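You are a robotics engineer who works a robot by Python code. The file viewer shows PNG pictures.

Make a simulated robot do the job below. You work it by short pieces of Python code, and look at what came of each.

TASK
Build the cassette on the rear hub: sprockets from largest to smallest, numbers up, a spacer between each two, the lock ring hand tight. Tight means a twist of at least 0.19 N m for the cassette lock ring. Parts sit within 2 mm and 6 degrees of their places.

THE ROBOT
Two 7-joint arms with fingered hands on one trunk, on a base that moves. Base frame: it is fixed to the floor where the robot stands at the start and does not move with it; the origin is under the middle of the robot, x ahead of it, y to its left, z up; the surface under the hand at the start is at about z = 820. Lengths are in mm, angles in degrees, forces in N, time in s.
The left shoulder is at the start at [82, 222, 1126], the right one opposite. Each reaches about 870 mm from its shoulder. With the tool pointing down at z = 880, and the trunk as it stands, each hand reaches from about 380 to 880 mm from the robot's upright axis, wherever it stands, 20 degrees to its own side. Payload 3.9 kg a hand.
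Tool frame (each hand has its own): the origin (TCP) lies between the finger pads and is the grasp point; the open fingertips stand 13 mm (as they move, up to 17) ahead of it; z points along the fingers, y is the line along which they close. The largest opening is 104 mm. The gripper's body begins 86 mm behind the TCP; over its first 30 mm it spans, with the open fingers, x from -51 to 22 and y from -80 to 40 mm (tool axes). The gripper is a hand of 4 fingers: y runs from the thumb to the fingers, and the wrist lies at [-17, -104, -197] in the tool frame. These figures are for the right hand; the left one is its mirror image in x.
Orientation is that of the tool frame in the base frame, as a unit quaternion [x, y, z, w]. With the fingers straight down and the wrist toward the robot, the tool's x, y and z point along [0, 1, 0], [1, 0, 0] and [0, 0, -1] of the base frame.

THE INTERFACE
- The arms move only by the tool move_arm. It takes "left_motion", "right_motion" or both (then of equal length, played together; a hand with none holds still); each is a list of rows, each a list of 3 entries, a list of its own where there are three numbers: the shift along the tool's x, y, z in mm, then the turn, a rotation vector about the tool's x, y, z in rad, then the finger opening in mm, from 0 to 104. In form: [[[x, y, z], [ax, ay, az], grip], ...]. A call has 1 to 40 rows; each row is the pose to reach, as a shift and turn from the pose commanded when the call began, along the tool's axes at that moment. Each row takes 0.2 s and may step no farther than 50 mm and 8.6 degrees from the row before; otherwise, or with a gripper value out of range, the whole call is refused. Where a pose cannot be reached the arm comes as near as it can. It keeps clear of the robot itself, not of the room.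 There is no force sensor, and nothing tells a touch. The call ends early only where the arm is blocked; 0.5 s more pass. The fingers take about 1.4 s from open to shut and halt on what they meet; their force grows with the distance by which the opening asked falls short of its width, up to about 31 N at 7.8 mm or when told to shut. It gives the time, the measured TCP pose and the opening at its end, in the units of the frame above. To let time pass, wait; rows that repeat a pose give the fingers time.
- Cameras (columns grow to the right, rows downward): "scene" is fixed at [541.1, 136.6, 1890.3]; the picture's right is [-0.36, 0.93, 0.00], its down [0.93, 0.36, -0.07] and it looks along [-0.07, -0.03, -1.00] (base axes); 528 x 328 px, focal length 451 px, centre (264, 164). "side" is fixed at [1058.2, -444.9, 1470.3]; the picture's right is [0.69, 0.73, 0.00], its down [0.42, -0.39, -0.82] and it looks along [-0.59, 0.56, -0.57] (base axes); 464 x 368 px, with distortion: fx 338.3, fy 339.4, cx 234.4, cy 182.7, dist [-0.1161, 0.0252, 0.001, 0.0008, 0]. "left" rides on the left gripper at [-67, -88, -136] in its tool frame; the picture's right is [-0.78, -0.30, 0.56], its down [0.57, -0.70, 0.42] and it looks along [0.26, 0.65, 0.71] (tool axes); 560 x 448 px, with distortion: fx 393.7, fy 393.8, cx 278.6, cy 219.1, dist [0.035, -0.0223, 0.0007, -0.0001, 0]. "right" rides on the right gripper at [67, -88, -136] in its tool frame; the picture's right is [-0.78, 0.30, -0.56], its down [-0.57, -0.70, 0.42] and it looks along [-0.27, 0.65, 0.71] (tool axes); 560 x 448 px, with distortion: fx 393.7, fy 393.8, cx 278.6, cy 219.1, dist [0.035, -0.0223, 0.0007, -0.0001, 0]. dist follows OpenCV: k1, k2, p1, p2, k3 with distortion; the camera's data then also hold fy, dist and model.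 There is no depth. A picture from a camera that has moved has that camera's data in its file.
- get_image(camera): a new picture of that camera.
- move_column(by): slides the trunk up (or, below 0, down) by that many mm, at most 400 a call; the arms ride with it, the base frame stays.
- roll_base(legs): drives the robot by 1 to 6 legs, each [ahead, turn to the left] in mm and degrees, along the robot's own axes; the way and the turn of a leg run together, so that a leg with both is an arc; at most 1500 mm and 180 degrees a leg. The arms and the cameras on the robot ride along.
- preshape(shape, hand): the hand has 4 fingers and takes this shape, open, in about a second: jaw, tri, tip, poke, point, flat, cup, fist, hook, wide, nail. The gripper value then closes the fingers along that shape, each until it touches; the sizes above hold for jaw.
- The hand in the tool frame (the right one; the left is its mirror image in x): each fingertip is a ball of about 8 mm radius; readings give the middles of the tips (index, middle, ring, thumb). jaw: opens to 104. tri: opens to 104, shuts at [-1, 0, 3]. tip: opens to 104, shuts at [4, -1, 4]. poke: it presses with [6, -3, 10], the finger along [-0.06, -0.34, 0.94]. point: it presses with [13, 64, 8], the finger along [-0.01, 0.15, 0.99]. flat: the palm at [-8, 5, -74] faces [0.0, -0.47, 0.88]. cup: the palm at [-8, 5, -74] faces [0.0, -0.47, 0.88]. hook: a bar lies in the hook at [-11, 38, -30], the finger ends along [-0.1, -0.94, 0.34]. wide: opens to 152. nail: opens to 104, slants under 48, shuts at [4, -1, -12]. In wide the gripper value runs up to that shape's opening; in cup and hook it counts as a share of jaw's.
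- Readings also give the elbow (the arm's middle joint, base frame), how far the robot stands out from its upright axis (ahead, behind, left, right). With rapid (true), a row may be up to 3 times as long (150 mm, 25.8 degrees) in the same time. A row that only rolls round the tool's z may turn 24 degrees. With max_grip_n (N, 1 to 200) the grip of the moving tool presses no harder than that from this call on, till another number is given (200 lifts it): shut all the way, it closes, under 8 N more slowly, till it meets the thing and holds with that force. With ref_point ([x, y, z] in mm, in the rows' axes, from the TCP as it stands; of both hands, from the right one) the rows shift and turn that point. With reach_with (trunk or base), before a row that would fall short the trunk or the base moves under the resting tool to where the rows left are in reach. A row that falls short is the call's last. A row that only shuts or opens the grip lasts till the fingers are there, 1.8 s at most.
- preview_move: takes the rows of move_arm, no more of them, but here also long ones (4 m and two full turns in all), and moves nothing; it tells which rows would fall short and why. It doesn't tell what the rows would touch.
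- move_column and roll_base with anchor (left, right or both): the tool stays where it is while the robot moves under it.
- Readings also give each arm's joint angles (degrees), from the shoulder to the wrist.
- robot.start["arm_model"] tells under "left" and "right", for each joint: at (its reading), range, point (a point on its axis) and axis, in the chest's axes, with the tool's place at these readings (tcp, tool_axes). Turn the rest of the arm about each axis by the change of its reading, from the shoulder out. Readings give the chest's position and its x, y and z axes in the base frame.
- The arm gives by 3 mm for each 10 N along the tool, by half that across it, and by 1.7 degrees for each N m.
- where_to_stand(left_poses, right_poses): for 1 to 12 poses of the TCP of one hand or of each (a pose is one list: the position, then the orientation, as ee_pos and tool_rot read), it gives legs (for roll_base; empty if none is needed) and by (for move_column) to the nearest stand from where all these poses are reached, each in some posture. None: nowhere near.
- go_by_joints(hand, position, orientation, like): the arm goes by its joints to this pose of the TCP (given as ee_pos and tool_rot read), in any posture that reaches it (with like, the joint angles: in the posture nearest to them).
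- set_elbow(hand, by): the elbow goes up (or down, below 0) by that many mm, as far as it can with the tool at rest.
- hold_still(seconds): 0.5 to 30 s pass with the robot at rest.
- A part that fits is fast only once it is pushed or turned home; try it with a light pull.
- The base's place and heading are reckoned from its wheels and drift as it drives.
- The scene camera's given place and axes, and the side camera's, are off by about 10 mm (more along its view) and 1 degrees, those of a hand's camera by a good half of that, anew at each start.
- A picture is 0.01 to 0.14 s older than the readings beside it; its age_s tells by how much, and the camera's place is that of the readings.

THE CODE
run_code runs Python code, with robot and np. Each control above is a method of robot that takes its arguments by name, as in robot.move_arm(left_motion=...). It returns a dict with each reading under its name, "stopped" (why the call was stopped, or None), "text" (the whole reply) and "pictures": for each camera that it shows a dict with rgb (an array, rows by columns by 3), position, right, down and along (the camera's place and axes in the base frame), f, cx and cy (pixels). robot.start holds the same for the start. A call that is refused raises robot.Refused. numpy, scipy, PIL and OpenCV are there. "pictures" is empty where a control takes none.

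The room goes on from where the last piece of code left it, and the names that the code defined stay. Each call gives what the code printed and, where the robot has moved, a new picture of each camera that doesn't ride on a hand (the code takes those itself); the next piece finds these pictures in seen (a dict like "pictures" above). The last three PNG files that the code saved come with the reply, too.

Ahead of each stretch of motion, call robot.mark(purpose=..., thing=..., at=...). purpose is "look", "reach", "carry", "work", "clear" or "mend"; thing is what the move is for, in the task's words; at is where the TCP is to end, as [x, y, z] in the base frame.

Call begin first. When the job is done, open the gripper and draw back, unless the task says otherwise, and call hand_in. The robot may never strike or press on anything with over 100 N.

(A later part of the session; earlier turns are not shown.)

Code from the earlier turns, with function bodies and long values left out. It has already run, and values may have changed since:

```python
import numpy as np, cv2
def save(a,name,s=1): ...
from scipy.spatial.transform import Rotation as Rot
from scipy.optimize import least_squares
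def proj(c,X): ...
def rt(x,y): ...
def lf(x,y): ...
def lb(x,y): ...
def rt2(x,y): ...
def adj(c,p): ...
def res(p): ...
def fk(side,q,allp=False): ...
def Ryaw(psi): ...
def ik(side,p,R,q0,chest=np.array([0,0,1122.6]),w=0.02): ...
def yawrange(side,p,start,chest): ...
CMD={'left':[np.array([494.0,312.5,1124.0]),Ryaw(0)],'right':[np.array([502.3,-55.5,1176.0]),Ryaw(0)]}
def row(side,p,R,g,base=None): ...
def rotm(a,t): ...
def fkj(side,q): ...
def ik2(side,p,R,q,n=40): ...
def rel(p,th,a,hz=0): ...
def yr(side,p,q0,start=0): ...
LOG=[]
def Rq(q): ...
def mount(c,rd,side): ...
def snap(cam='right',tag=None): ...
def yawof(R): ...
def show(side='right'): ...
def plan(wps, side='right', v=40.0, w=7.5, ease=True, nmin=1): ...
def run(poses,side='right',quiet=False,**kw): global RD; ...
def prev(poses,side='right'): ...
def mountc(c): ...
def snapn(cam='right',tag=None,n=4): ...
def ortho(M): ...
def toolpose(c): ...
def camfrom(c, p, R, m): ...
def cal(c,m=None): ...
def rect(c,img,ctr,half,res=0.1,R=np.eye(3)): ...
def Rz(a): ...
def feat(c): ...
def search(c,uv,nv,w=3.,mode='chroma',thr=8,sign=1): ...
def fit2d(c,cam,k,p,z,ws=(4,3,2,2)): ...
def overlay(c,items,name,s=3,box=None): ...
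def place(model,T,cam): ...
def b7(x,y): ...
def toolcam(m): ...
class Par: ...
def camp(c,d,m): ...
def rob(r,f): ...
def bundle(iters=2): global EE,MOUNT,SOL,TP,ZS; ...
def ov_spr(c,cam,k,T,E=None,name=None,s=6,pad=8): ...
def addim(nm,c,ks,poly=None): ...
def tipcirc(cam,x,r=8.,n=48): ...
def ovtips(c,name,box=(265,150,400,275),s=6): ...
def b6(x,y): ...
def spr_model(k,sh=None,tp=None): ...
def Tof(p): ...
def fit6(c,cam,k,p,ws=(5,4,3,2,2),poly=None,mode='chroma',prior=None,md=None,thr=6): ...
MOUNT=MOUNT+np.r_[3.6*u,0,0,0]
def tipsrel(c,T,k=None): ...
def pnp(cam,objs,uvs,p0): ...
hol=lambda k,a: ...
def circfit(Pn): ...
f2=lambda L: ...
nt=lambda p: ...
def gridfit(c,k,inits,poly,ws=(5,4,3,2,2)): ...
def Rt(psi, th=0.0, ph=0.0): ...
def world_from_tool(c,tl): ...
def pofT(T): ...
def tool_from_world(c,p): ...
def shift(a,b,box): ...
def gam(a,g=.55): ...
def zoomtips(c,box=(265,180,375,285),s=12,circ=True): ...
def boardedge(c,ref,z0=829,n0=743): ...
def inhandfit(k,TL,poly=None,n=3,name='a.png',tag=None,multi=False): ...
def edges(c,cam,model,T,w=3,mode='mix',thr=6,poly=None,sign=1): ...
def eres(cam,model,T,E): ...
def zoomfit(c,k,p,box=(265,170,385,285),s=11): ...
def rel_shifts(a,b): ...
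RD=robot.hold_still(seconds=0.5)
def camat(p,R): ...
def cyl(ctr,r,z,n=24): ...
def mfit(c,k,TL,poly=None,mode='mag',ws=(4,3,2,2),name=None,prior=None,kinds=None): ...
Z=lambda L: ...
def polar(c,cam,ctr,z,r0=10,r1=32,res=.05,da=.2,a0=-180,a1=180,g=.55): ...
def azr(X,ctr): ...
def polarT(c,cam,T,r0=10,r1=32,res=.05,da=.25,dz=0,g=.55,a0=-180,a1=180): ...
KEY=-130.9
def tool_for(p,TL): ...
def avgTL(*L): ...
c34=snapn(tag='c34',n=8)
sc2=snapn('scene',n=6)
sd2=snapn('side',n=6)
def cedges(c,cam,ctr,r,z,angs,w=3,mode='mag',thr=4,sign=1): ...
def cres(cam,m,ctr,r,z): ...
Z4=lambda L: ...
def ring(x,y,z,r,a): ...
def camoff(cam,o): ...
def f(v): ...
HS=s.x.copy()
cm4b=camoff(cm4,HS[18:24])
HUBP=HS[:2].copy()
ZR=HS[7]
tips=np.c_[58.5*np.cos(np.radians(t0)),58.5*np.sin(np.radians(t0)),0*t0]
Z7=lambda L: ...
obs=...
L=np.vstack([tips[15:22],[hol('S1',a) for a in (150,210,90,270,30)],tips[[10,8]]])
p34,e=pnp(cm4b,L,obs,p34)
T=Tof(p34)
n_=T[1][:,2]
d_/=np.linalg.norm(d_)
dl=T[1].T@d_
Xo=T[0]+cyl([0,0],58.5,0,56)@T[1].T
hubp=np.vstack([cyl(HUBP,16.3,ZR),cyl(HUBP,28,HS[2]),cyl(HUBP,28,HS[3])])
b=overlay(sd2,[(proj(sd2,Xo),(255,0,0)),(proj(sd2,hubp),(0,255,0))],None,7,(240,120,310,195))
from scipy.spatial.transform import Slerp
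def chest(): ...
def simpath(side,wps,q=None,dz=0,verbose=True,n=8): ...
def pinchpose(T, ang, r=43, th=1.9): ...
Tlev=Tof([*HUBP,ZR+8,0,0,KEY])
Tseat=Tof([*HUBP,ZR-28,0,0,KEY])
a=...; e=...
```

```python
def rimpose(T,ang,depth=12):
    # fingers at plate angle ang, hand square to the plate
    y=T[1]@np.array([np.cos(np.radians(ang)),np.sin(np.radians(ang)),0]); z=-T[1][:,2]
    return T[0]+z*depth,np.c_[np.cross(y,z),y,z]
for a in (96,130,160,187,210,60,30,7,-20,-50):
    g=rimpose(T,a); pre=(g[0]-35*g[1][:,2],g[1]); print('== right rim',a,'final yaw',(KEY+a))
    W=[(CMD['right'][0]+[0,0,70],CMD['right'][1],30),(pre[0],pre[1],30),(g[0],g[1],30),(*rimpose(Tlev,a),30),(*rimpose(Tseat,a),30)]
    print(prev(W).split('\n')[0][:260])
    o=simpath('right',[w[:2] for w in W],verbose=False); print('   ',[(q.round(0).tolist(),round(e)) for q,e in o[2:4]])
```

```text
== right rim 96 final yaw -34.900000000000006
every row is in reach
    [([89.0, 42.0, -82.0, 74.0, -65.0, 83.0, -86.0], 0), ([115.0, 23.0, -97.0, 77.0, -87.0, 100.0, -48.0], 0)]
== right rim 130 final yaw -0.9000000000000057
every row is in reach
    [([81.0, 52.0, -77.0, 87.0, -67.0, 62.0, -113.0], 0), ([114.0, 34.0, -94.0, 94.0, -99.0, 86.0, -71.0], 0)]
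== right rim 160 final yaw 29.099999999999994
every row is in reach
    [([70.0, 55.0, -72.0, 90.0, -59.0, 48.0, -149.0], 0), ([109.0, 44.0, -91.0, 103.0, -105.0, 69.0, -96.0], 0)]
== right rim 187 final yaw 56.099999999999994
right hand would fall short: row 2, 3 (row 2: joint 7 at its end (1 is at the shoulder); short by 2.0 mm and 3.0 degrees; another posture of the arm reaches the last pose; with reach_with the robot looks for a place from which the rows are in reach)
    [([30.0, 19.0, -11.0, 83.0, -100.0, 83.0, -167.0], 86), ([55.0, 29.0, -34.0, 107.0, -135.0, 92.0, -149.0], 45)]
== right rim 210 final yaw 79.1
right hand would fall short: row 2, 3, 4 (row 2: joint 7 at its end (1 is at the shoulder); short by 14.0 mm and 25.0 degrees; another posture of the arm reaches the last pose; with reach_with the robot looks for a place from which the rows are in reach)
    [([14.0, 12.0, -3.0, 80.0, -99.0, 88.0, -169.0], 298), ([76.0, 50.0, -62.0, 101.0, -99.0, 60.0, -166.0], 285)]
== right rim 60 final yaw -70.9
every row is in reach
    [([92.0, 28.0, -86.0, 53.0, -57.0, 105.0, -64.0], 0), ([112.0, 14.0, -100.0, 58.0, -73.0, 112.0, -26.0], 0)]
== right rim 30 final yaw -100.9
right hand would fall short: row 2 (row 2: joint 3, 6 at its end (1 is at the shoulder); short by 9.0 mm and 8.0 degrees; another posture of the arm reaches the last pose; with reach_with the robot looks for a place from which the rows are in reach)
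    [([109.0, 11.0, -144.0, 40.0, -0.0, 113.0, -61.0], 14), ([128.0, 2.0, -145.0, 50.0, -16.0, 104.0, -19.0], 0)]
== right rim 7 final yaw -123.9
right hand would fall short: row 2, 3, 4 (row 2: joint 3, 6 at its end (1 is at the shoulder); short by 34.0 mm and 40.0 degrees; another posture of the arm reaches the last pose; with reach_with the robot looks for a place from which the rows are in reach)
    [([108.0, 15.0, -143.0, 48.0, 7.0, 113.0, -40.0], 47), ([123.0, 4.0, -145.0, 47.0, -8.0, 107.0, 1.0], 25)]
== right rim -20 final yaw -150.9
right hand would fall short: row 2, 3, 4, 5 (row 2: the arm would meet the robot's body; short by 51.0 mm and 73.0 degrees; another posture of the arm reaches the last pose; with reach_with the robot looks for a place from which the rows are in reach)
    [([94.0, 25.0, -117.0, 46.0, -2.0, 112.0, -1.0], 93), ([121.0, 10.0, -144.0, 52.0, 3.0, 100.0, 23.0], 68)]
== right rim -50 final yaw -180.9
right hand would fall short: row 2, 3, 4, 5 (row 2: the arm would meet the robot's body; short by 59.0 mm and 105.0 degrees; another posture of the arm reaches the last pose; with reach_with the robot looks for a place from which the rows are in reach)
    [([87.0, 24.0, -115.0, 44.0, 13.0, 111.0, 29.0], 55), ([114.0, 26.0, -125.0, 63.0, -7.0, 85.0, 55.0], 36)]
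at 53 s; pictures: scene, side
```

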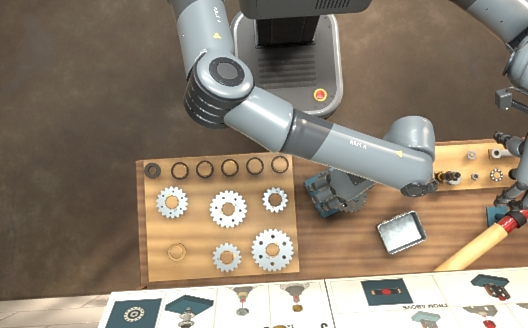

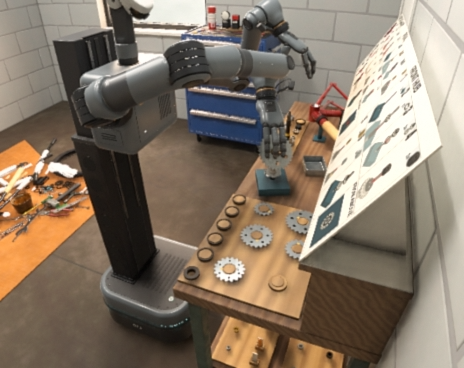

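```python
tc=toolcam(MOUNT)
def fingerov(c,name,box=(250,110,440,300),s=6):
    it=[]
    for x in c['rd']['right_fingertips']:
        x=np.array(x); sg=np.sign(x[1])
        for sl,col in ((0,(255,0,0)),(15,(0,255,0)),(30,(0,200,255)),(-15,(255,255,0))):
            d=np.arange(0,45,5.); it.append((proj(tc,x+np.c_[0*d,-sg*d*np.sin(np.radians(sl)),-d*np.cos(np.radians(sl))]),col))
    cc=dict(c); cc['rgb']=gam(c['rgb'],.5); return overlay(cc,it,name,s,box)
fingerov(c34,'a.png'); fingerov(c34,'b.png',(170,330,360,448),7)
print([(i,l['tag'],l['rd']['right_grip_width'],l['rd']['right_shape']) for i,l in enumerate(LOG) if l['cam']=='right'][:20])
```

```text
[(0, None, 103.5, 'jaw'), (2, 'A', 141.0, 'wide'), (3, 'A2', 141.0, 'wide'), (4, 'B', 139.9, 'wide'), (5, 'B', 139.9, 'wide'), (6, 'C', 134.0, 'wide'), (7, 'grasp1', 107.2, 'wide'), (8, 'grasp1b', 84.0, 'wide'), (10, 'slide', 97.8, 'wide'), (11, 'slide2', 100.1, 'wide'), (13, 'level', 100.6, 'wide'), (15, 'pull', 100.7, 'wide'), (16, 'pull', 100.7, 'wide'), (18, 'pre-push', 100.1, 'wide'), (19, 'pre-push', 100.1, 'wide'), (21, 'push', 99.6, 'wide'), (23, 'pregrasp', 126.0, 'wide'), (24, 'grasp', 112.2, 'wide'), (25, 'lift', 104.0, 'wide'), (28, 'pregrasp', 118.4, 'wide')]
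at 53 s; pictures: a.png, b.png
```

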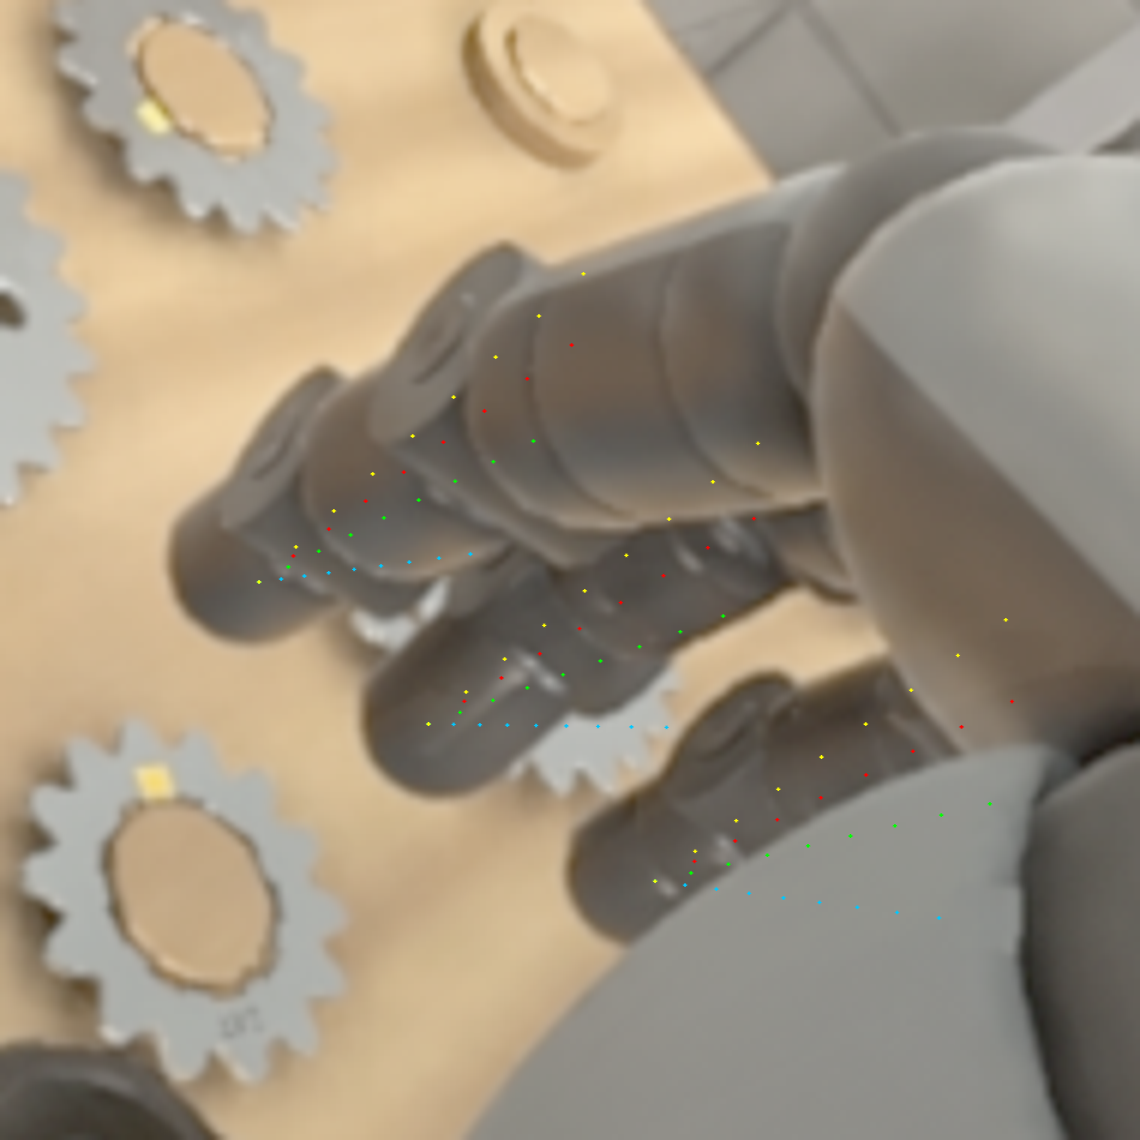

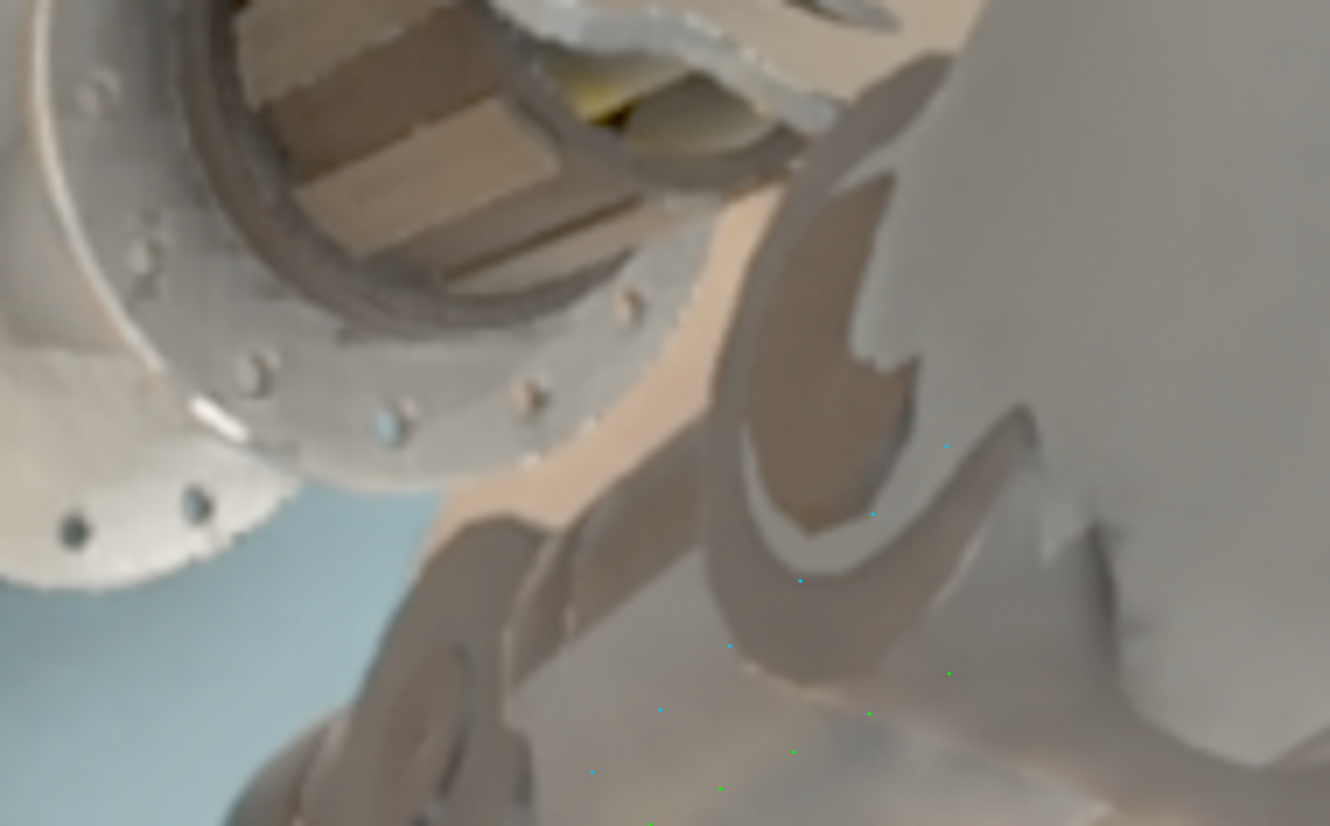

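```python
def handcaps(g):
    y=g/2+8.5; z=-.55*max(0,y-62)
    C=[]
    for x,dy,dz in ((13,0,1),(-11,1,3),(-35,0,0)):
        C.append(([x,y+dy,z+dz],[x,min(y,62)+(y-62)*.4,-45],8,10)); C.append(([x,min(y,62)+(y-62)*.4,-45],[x,42,-85],10,12))
    C.append(([0,-y,z],[0,-y*.75,-40],8,12)); C.append(([0,-y*.75,-40],[5,-30,-80],12,18))
    C.append(([-10,20,-90],[-10,-30,-95],20,20))
    return C
def handpts(p,R,g):
    X=[];Rr=[]
    for a,b,r0,r1 in handcaps(g):
        t=np.linspace(0,1,10)[:,None]; X.append(np.array(a)*(1-t)+np.array(b)*t); Rr.append((r0*(1-t)+r1*t)[:,0])
    return p+np.vstack(X)@R.T,np.concatenate(Rr)
def ddisc(X,T,r,z0,z1):
    l=(X-T[0])@T[1]; dr=np.maximum(np.hypot(l[:,0],l[:,1])-r,0); dz=np.maximum(np.maximum(l[:,2]-z1,z0-l[:,2]),0); return np.hypot(dr,dz)
def hubdist(X):
    I=(np.r_[HUBP,0],np.eye(3)); return np.min([ddisc(X,I,17.5,870,ZR+1),ddisc(X,I,28.5,HS[2]-3,HS[2]),ddisc(X,I,28.5,HS[3]-3,HS[3])],axis=0)
ANG=130; g=rimpose(T,ANG,14); pre=(g[0]-38*g[1][:,2],g[1]); p0,R0=CMD['right']
sl=Slerp([0,1],Rot.from_matrix([R0,g[1]]))
P=plan([(p0+[-1,1,22],sl(.04).as_matrix(),122),(p0+[12,-4,42],sl(.35).as_matrix(),136),(pre[0]+[4,0,14],sl(.8).as_matrix(),138),(pre[0],pre[1],138)],v=22,w=7)
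for p,R,gg in P+[(g[0],g[1],138)]:
    X,r=handpts(p,R,gg); dd=ddisc(X,T,58.5,-2,0)-r; print(p.round(0),round(gg),'plate %.1f (%d)'%(dd.min(),dd.argmin()//10),'hub %.1f'%(hubdist(X)-r).min())
print(prev(P))
```

```text
[471. 279. 984.] 112 plate 17.3 (6) hub 41.0
[470. 279. 994.] 122 plate 26.3 (6) hub 52.0
[ 471.  279. 1000.] 126 plate 31.7 (6) hub 57.0
[ 474.  278. 1007.] 131 plate 37.0 (6) hub 62.7
[ 479.  276. 1013.] 134 plate 41.6 (6) hub 67.6
[ 484.  274. 1014.] 136 plate 44.2 (6) hub 69.7
[ 490.  272. 1011.] 137 plate 42.2 (6) hub 70.6
[ 496.  270. 1003.] 138 plate 37.6 (6) hub 70.5
[500. 269. 995.] 138 plate 33.4 (6) hub 66.4
[502. 269. 987.] 138 plate 31.4 (6) hub 62.6
[502. 268. 982.] 138 plate 30.9 (6) hub 58.6
[501. 268. 978.] 138 plate 30.5 (6) hub 55.0
[500. 268. 974.] 138 plate 30.1 (6) hub 51.9
[498. 268. 971.] 138 plate 28.1 (2) hub 49.2
[470. 279. 949.] 138 plate 3.7 (6) hub 22.4
every row is in reach
right fingertips at the last pose, as now bent (base frame): [[536.0, 300.0, 935.0], [535.0, 280.0, 924.0], [535.0, 256.0, 917.0], [459.0, 248.0, 1008.0]]
at 53 s; pictures: scene, side
```

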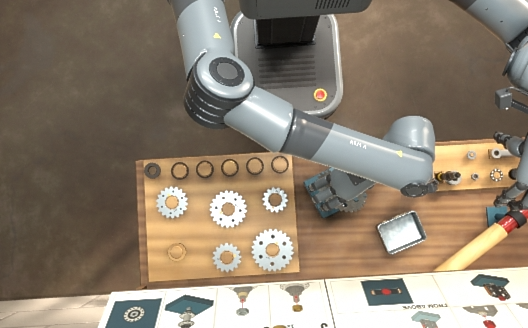

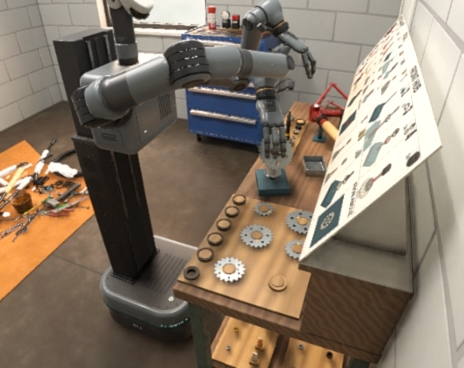

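```python
pre=(g[0]-32*g[1][:,2],g[1])
P=plan([(p0+[0,0,16],sl(.06).as_matrix(),122),(p0+[12,-4,26],sl(.4).as_matrix(),138),(pre[0]+[2,0,10],sl(.82).as_matrix(),140),(pre[0],pre[1],140)],v=22,w=7)
for p,R,gg in P:
    X,r=handpts(p,R,gg); dd=ddisc(X,T,58.5,-2,0)-r; print(p.round(0),round(gg),'plate %.1f (%d)'%(dd.min(),dd.argmin()//10),end=' | ')
robot.mark(purpose="mend",thing="28T sprocket",at=[float(x) for x in g[0].round()])
run(P)
c35=snapn(tag='c35',n=6); save(gam(c35['rgb'],.75),'a.png',2)
p35,_=mfit(c35,'S1',tool_from_world(c35,p34),name='b.png',ws=(8,6,4,3,2,2))
```

```text
[471. 278. 985.] 117 plate 18.3 (6) | [471. 278. 990.] 124 plate 24.4 (6) | [473. 278. 993.] 129 plate 27.8 (6) | [476. 276. 996.] 134 plate 30.5 (6) | [481. 275. 998.] 137 plate 32.4 (6) | [485. 274. 998.] 138 plate 33.4 (6) | [489. 272. 994.] 139 plate 31.5 (6) | [493. 271. 988.] 140 plate 28.1 (6) | [495. 270. 982.] 140 plate 25.8 (6) | [496. 270. 977.] 140 plate 25.4 (6) | [496. 270. 973.] 140 plate 25.5 (6) | [495. 270. 970.] 140 plate 25.6 (6) | [494. 270. 968.] 140 plate 24.4 (2) | t 56.0 stop None pos [493.7, 268.1, 967.0] d [-0.2 -2.  -0.9] yaw 28.5 drot [-0.2   0.17  0.13] grip 140.9
   tips [[13.4, 76.6, -9.5], [-10.8, 76.2, -8.2], [-37.1, 78.4, -12.8], [0.1, -77.6, -11.0]] q [81.0, 52.5, -76.1, 83.9, -65.1, 65.2, -116.6] elbow [503.7, -172.8, 1152.2] chest [37.6, 9.2, 1123.1]
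S1 [ 481.74  275.23  956.63   17.86   50.76 -115.98] 120 0.22 [0.06 0.03 0.13 0.12 0.1  0.05]
   tip r 76.1 ang 138.5 h 26.4 
   tip r 75.8 ang 120.2 h 24.9 
   tip r 86.2 ang 102.9 h 29.4 
   tip r 79.0 ang -49.1 h 28.2 
   in tool [ 1.63  1.5  17.  ] axis [ 0.29 -0.15] tool [493.78 268.62 966.89]
at 56 s; pictures: scene, side, a.png, b.png
```

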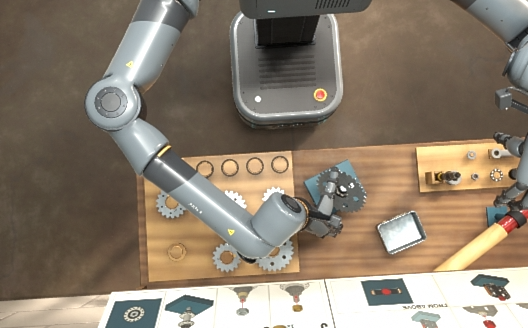

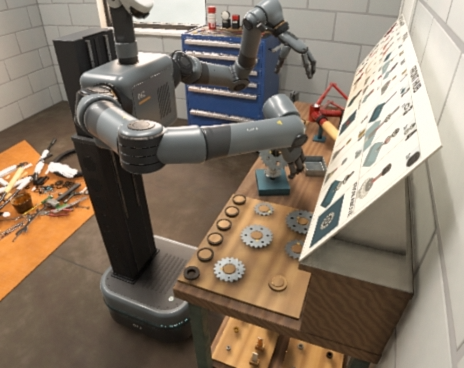

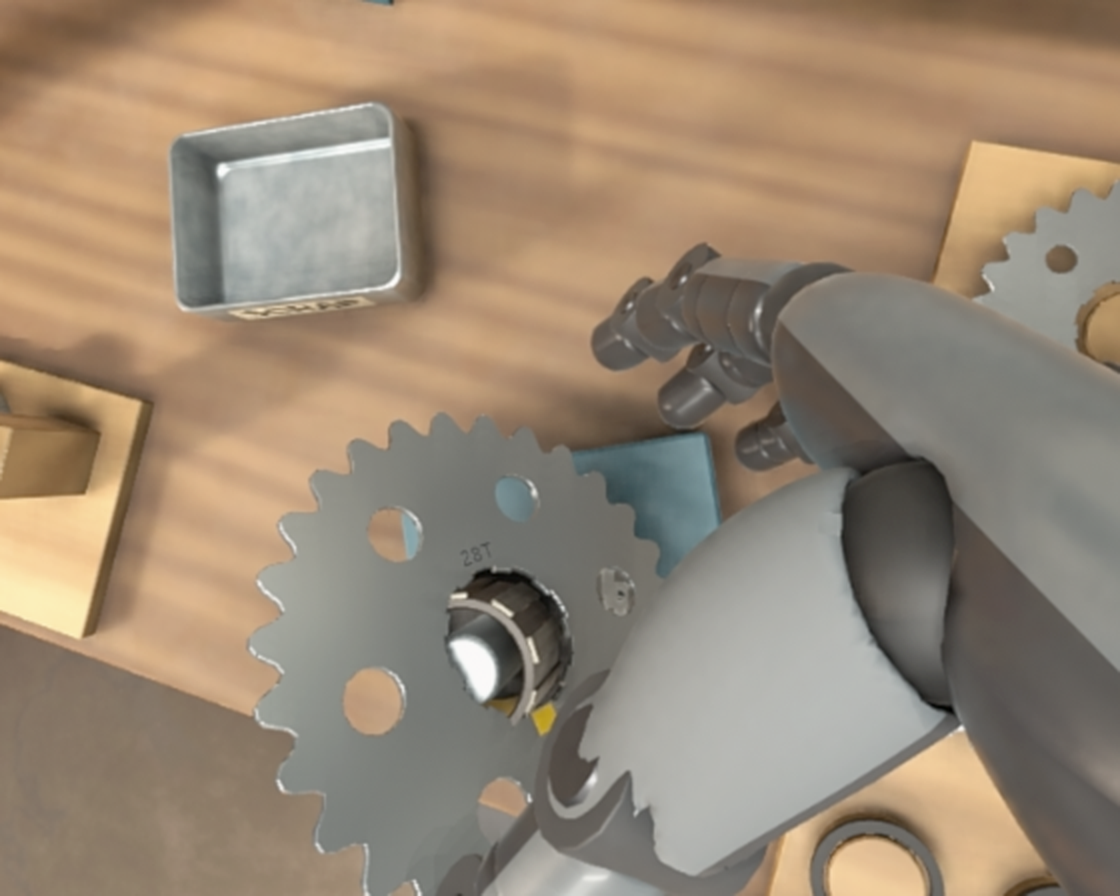

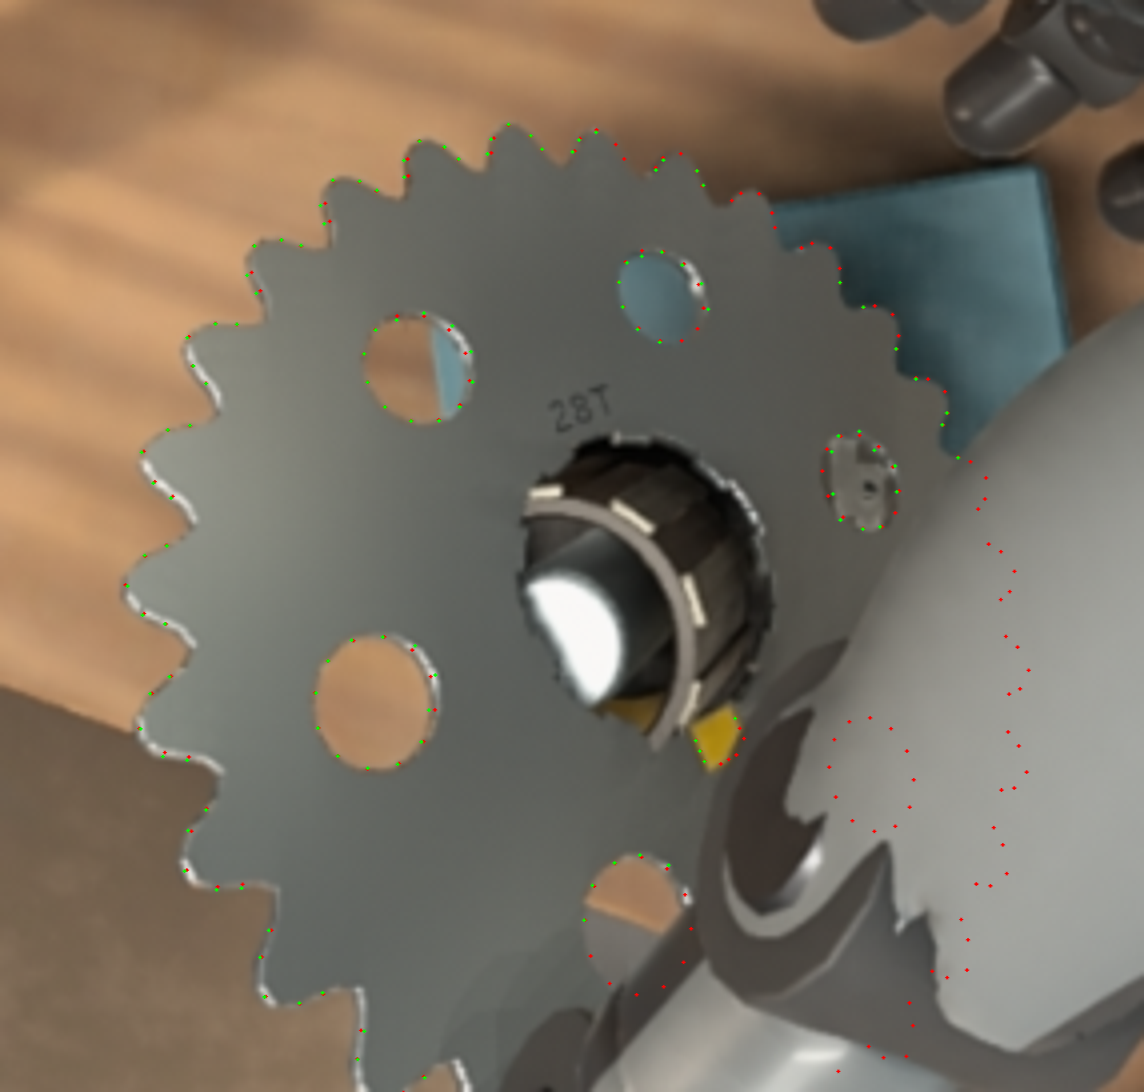

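```python
p0,R0=CMD['right']
tg=p0+R0@[1.2,0,31]
run([(p0+R0@[.5,0,10],R0,140),(p0+R0@[1.1,0,22],R0,140),(p0+R0@[1.2,0,29],R0,140),(tg,R0,140)])
c36=snapn(tag='c36',n=3); p36,TL36=mfit(c36,'S1',tool_from_world(c36,p35),name='b.png',ws=(6,4,3,2,2))
save(gam(c36['rgb'],.75),'a.png',2)
```

```text
t 57.3 stop None pos [470.1, 278.8, 949.7] d [-0.2 -0.9 -0.5] yaw 28.3 drot [-0.3   0.03  0.13] grip 140.9
   tips [[13.4, 76.6, -9.5], [-10.8, 76.2, -8.2], [-37.1, 78.4, -12.8], [0.1, -77.6, -11.0]] q [80.4, 51.0, -77.2, 86.6, -67.4, 62.3, -113.1] elbow [504.0, -166.0, 1146.5] chest [37.4, 9.2, 1123.1]
S1 [ 481.82  276.04  956.86   16.     50.77 -115.17] 76 0.35 [0.14 0.07 0.21 0.28 0.13 0.09]
   tip r 76.7 ang 139.5 h -4.5 
   tip r 75.9 ang 121.3 h -6.5 
   tip r 85.8 ang 103.8 h -2.8 
   tip r 78.6 ang -50.6 h -4.1 
   in tool [  0.16   1.05 -14.74] axis [1.85 0.26] tool [469.91 279.53 948.84]
at 57 s; pictures: scene, side, b.png, a.png
```

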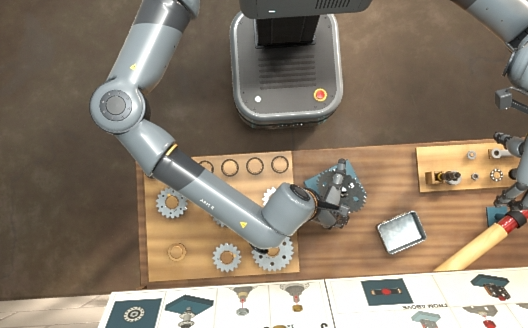

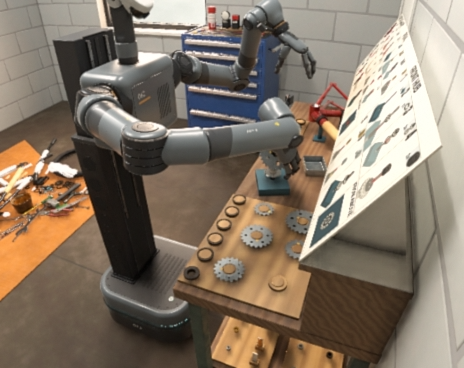

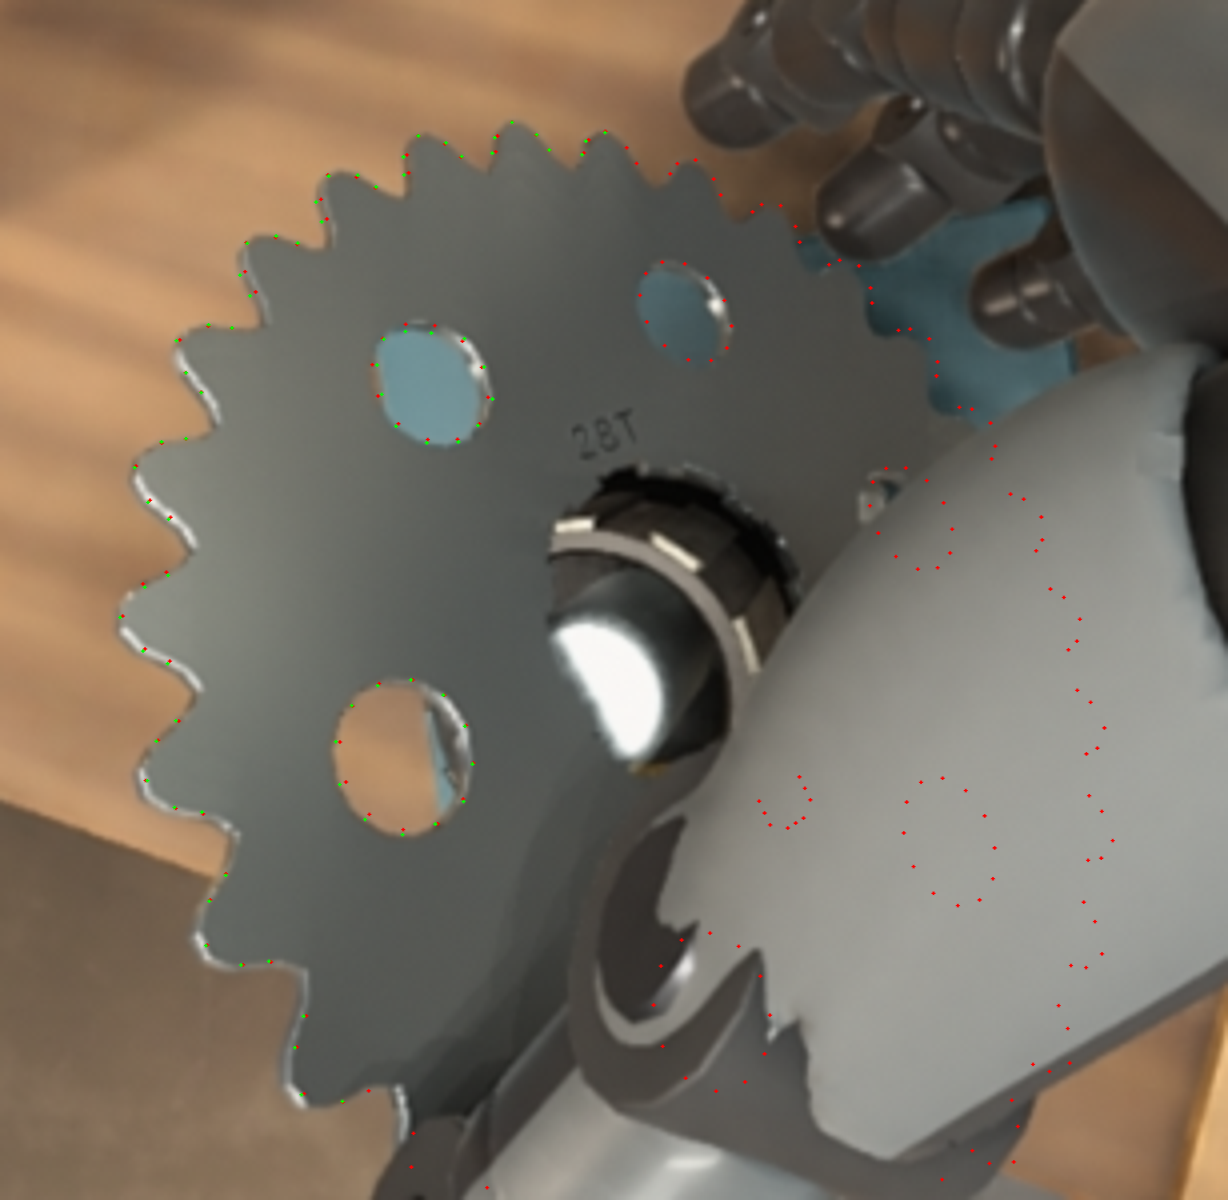

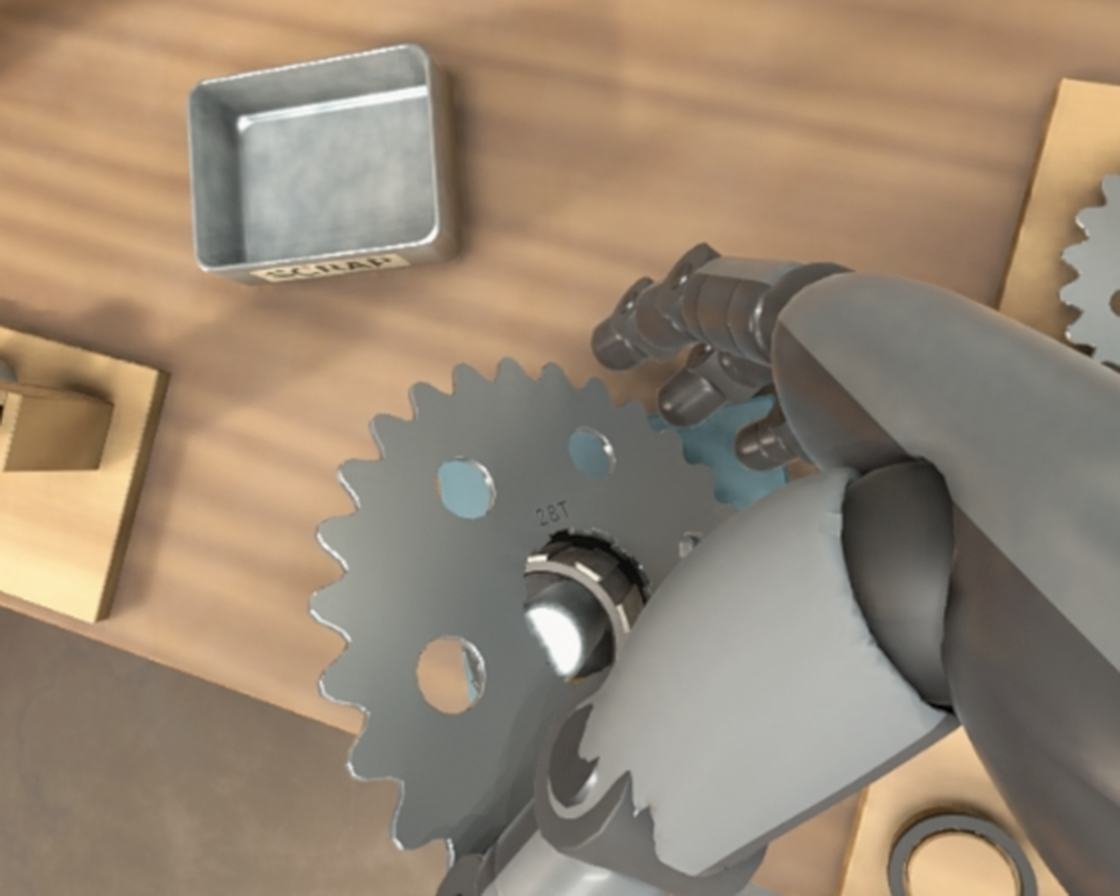

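```python
p0,R0=CMD['right']
run([(p0,R0,101),(p0,R0,101)],max_grip_n=4)
HANDW=np.array([[560,180],[430,120],[350,120],[290,160],[285,195],[325,225],[350,250],[325,290],[300,335],[268,350],[258,395],[215,420],[200,448],[560,448]],float)
c37=snapn(tag='c37',n=4); p37,TL37=mfit(c37,'S1',tool_from_world(c37,p35),poly=HANDW,name='b.png',ws=(8,6,4,3,2,2))
```

```text
t 58.6 stop None pos [471.3, 279.6, 949.7] d [ 1.  -0.1 -0.5] yaw 28.3 drot [-0.3   0.03  0.13] grip 121.4
   tips [[13.3, 64.2, 0.1], [-10.2, 62.9, 2.2], [-34.7, 58.9, 1.0], [-0.5, -69.7, -2.7]] q [80.4, 51.0, -77.2, 86.5, -67.4, 62.2, -113.1] elbow [505.2, -164.0, 1148.8] chest [38.1, 9.5, 1123.0]
S1 [ 481.67  274.69  957.61   15.18   51.47 -114.91] 86 0.45 [0.11 0.05 0.18 0.22 0.11 0.08]
   tip r 66.2 ang 141.5 h -12.8 
   tip r 64.3 ang 120.8 h -15.9 
   tip r 68.7 ang 99.6 h -15.8 
   tip r 69.2 ang -50.2 h -13.0 
   in tool [  0.26  -0.33 -14.44] axis [2.43 1.03] tool [470.87 278.51 948.81]
at 59 s; pictures: scene, side, b.png
```

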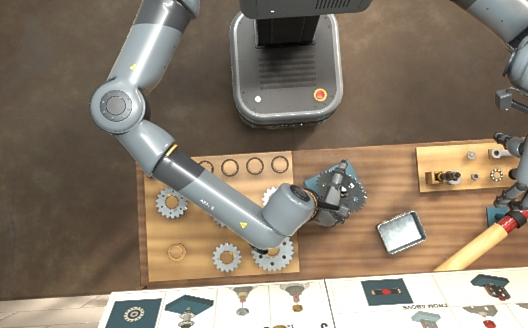

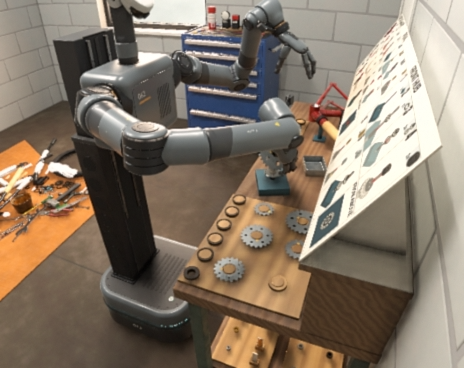

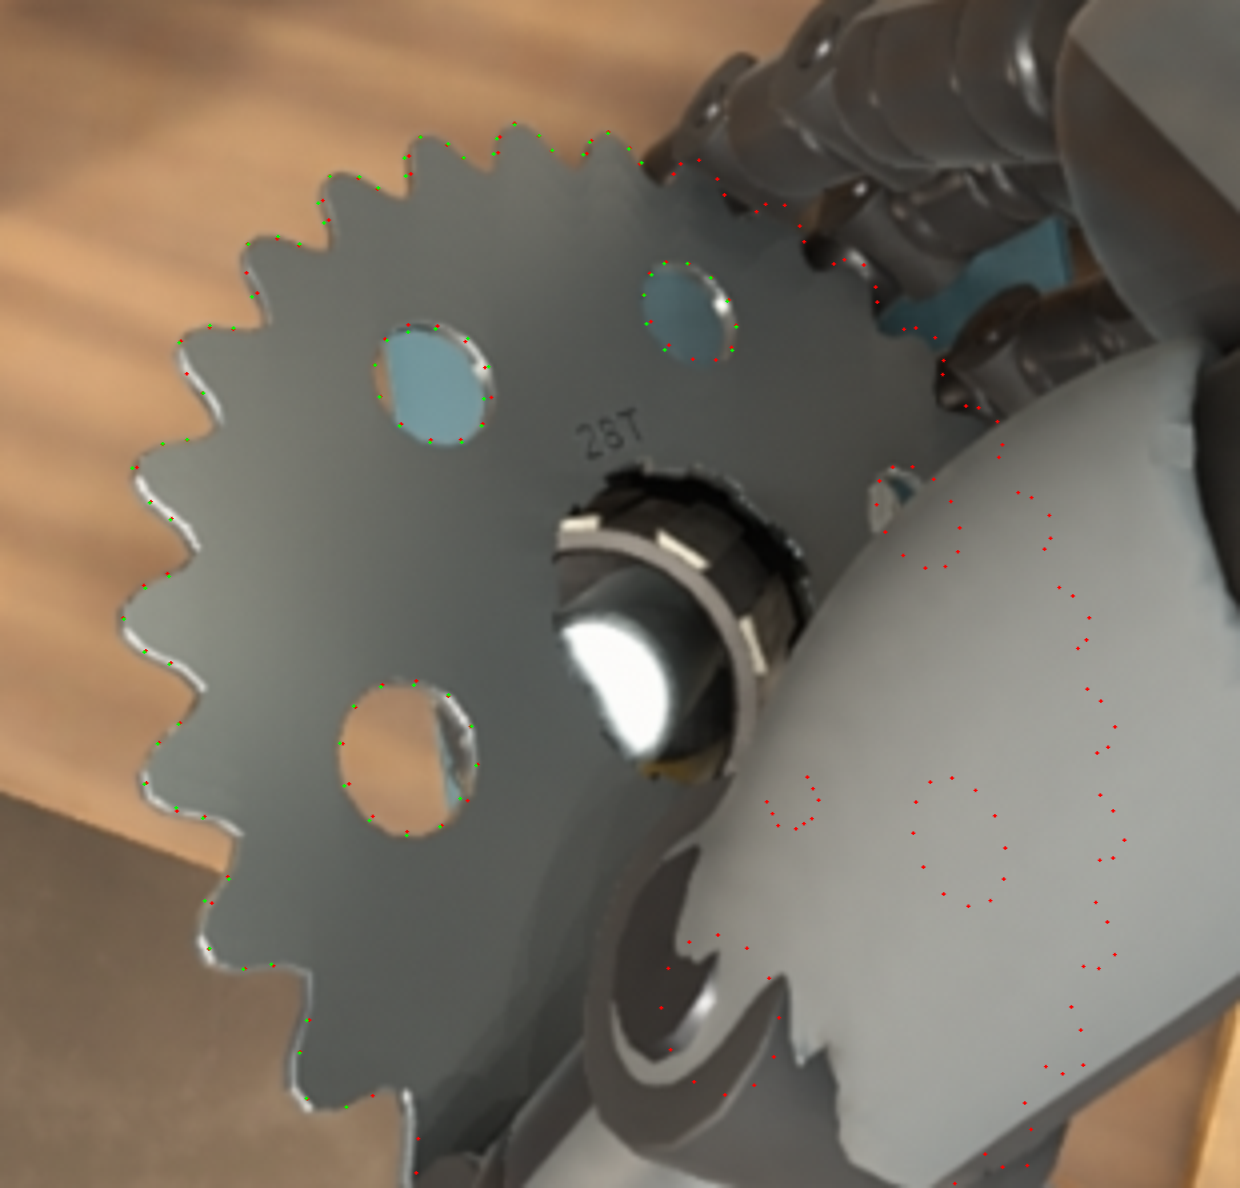

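```python
def fitS(c,k,p,poly=None,ws=(5,4,3,2,2),wf=.25,th=1.0,prior=None,cam=None,name=None,quiet=False,keep=None,thr=4):
    cam=cam or cal(c); md=spr_model(k); md=(md[0],md[1],md[2],th); p=np.array(p,float)
    for w in ws:
        E=edges(c,cam,md,Tof(p),w,'mag',thr,HANDW if poly is None else poly); E['wt']=np.where(E['face'],wf,1.)
        if keep is not None:
            m=keep(E,md); E={a:b[m] for a,b in E.items()}
        def f(q):
            r=rob(eres(cam,md,Tof(q),E)/.25,1)
            return r if prior is None else np.r_[r,(q-prior[0])/prior[1]]
        s=least_squares(f,p); p=s.x
    e=eres(cam,md,Tof(p),E)[~E['face']]; sdv=np.sqrt(np.diag(np.linalg.pinv(s.jac.T@s.jac)))
    if not quiet: print(k,p.round(2),len(e),'med %.2f'%np.median(np.abs(e)),sdv.round(2))
    if name: ov_spr(c,cam,k,Tof(p),E,name,4,30)
    return p
def intool(c,p):
    tl=tool_from_world(c,p); print('   in tool',tl[0].round(2),'axis',np.degrees(tl[1][:2,2]).round(2),'az %.2f'%np.degrees(np.arctan2(tl[1][0,0],tl[1][1,0]))); return tl
for c,p in ((c35,p35),(c36,p36),(c37,p37)): intool(c,fitS(c,'S1',p))
p37=fitS(c37,'S1',p37,quiet=True); TL=tool_from_world(c37,p37)
p0,R0=CMD['right']; dr=n_+[0,0,.5]; dr/=np.linalg.norm(dr)
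run([(p0+dr*3,R0,101),(p0+dr*8,R0,101),(p0+dr*13,R0,101)])
c38=snapn(tag='c38',n=4); p38=fitS(c38,'S1',world_from_tool(c38,TL),name='b.png',ws=(8,6,4,3,2,2)); TL38=intool(c38,p38); tipsrel(c38,Tof(p38))
```

```text
S1 [ 481.58  275.25  956.38   18.11   50.72 -116.13] 69 med 0.10 [0.06 0.03 0.13 0.11 0.08 0.05]
   in tool [ 1.54  1.57 17.27] axis [ 0.08 -0.24] az -129.73
S1 [ 480.38  276.35  955.69   18.61   50.61 -116.36] 36 med 0.12 [0.12 0.06 0.21 0.25 0.11 0.1 ]
   in tool [ -0.05   1.02 -12.87] axis [-0.35 -0.33] az -129.55
S1 [ 480.42  274.92  956.66   17.45   51.47 -115.96] 37 med 0.13 [0.12 0.07 0.22 0.24 0.11 0.09]
   in tool [  0.07  -0.41 -12.87] axis [0.49 0.62] az -129.71
t 59.7 stop None pos [477.7, 274.0, 959.4] d [ 0.1 -3.1 -1.2] yaw 28.3 drot [-0.14 -0.1   0.04] grip 111.1
   tips [[12.5, 62.6, 1.1], [-10.7, 59.0, 3.8], [-33.7, 55.1, 1.1], [-0.6, -67.3, -2.7]] q [80.9, 51.6, -76.5, 86.0, -66.6, 63.6, -113.8] elbow [502.6, -165.8, 1147.6] chest [37.4, 9.0, 1123.1]
S1 [ 486.28  273.88  972.11   34.51   44.74 -121.4 ] 11 med 0.26 [0.16 0.21 0.23 0.59 0.25 0.26]
   in tool [  2.76  -3.29 -15.17] axis [-12.79  -7.1 ] az -127.57
   tip r 63.4 ang 131.7 h -26.1 
   tip r 62.4 ang 110.3 h -23.1 
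   tip r 69.2 ang 92.0 h -14.8 
   tip r 65.2 ang -48.2 h -3.4 
   in tool [  2.76  -3.29 -15.17] axis [-12.79  -7.1 ] tool [476.91 276.74 959.75]
at 60 s; pictures: scene, side, b.png
```

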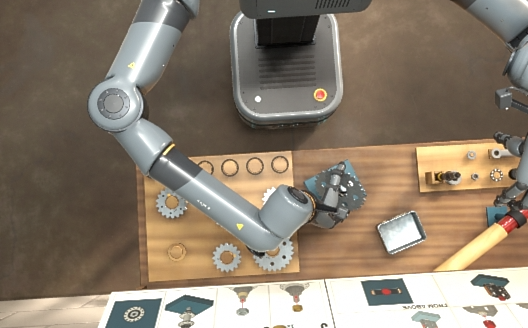

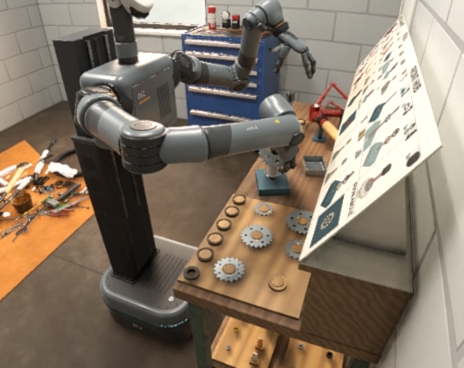

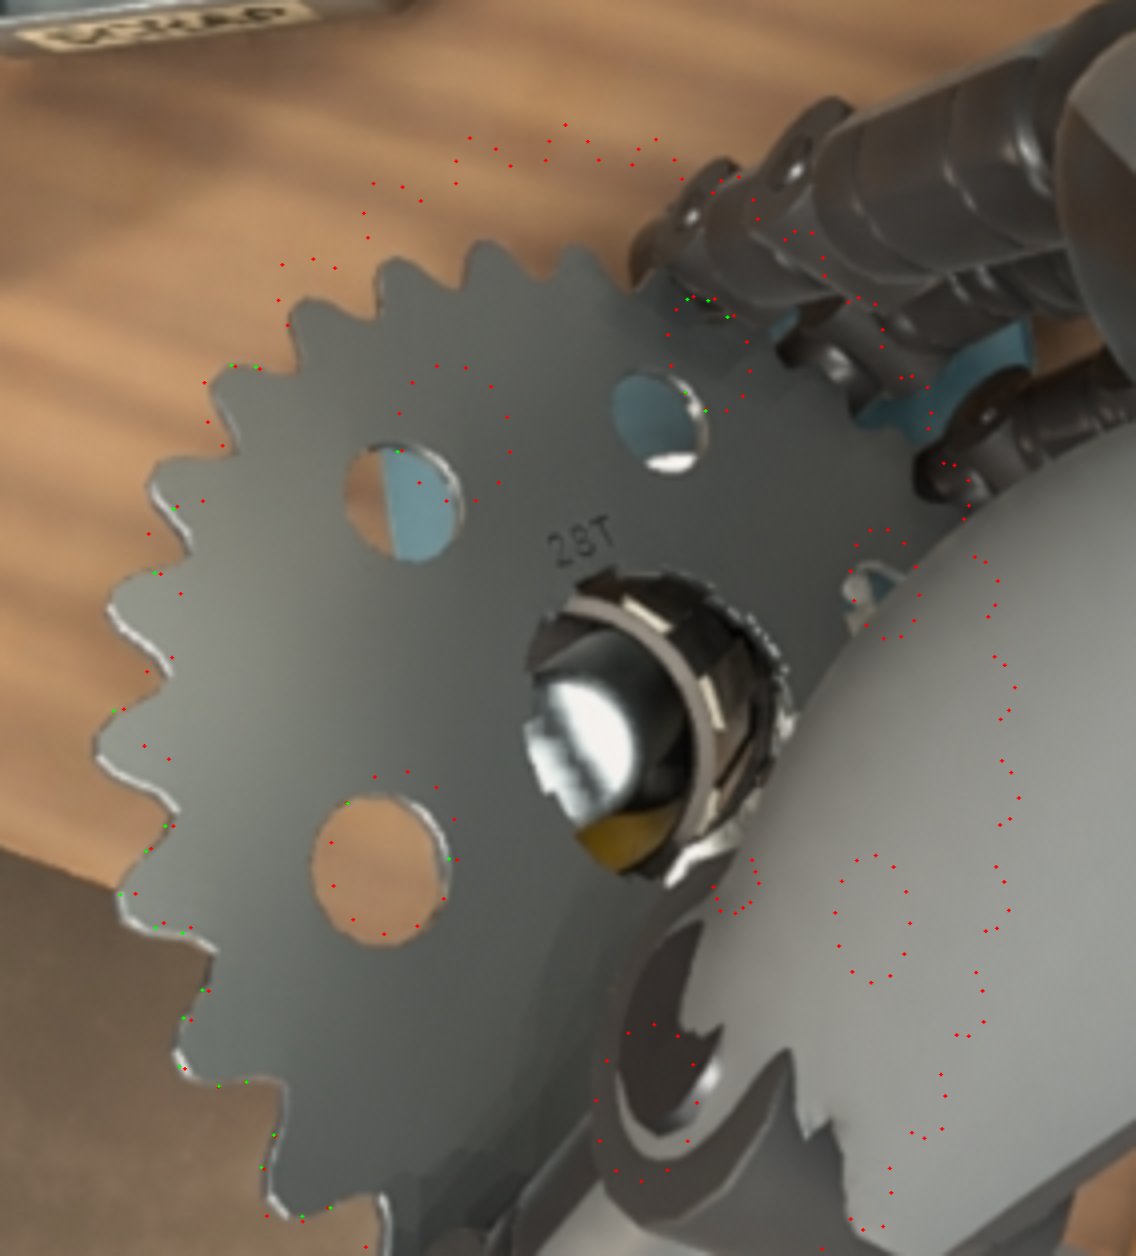

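```python
md=spr_model('S1'); uv=proj(cal(c38),Tof(p38)[0]+md[0]@Tof(p38)[1][:,:2].T); o0=np.maximum(uv.min(0)-30,0).astype(int); print(o0)
obs=(np.array([(660,422),(403,503),(381,870),(882,610)])+.5)/4-.5+o0
q,e=pnp(cal(c38),[hol('S1',a) for a in (150,210,270,90)],obs,p37); print(q.round(1),e)
p38=fitS(c38,'S1',q,name='b.png',ws=(6,4,3,2,2)); TL38=intool(c38,p38); tipsrel(c38,Tof(p38)); n8=Tof(p38)[1][:,2]; print(n8,np.degrees(np.arccos(n8[2])))
print(RD['time_s'])
```

```text
[122 134]
[ 480.3  273.2  961.6   15.    49.1 -113.9] 0.7163448385248614
S1 [ 481.17  272.93  964.18   14.55   50.45 -113.95] 47 med 0.12 [0.1  0.05 0.18 0.2  0.09 0.08]
   in tool [-1.52 -1.57 -6.89] axis [3.39 0.3 ] az -128.99
   tip r 65.8 ang 141.6 h -6.8 
   tip r 61.2 ang 120.9 h -10.9 
   tip r 65.0 ang 99.8 h -9.6 
   tip r 65.7 ang -52.1 h -4.5 
   in tool [-1.52 -1.57 -6.89] axis [3.39 0.3 ] tool [476.91 276.74 959.75]
[ 0.76235884 -0.21983851  0.60867071] 52.50655128302432
59.7
at 60 s; pictures: b.png
```

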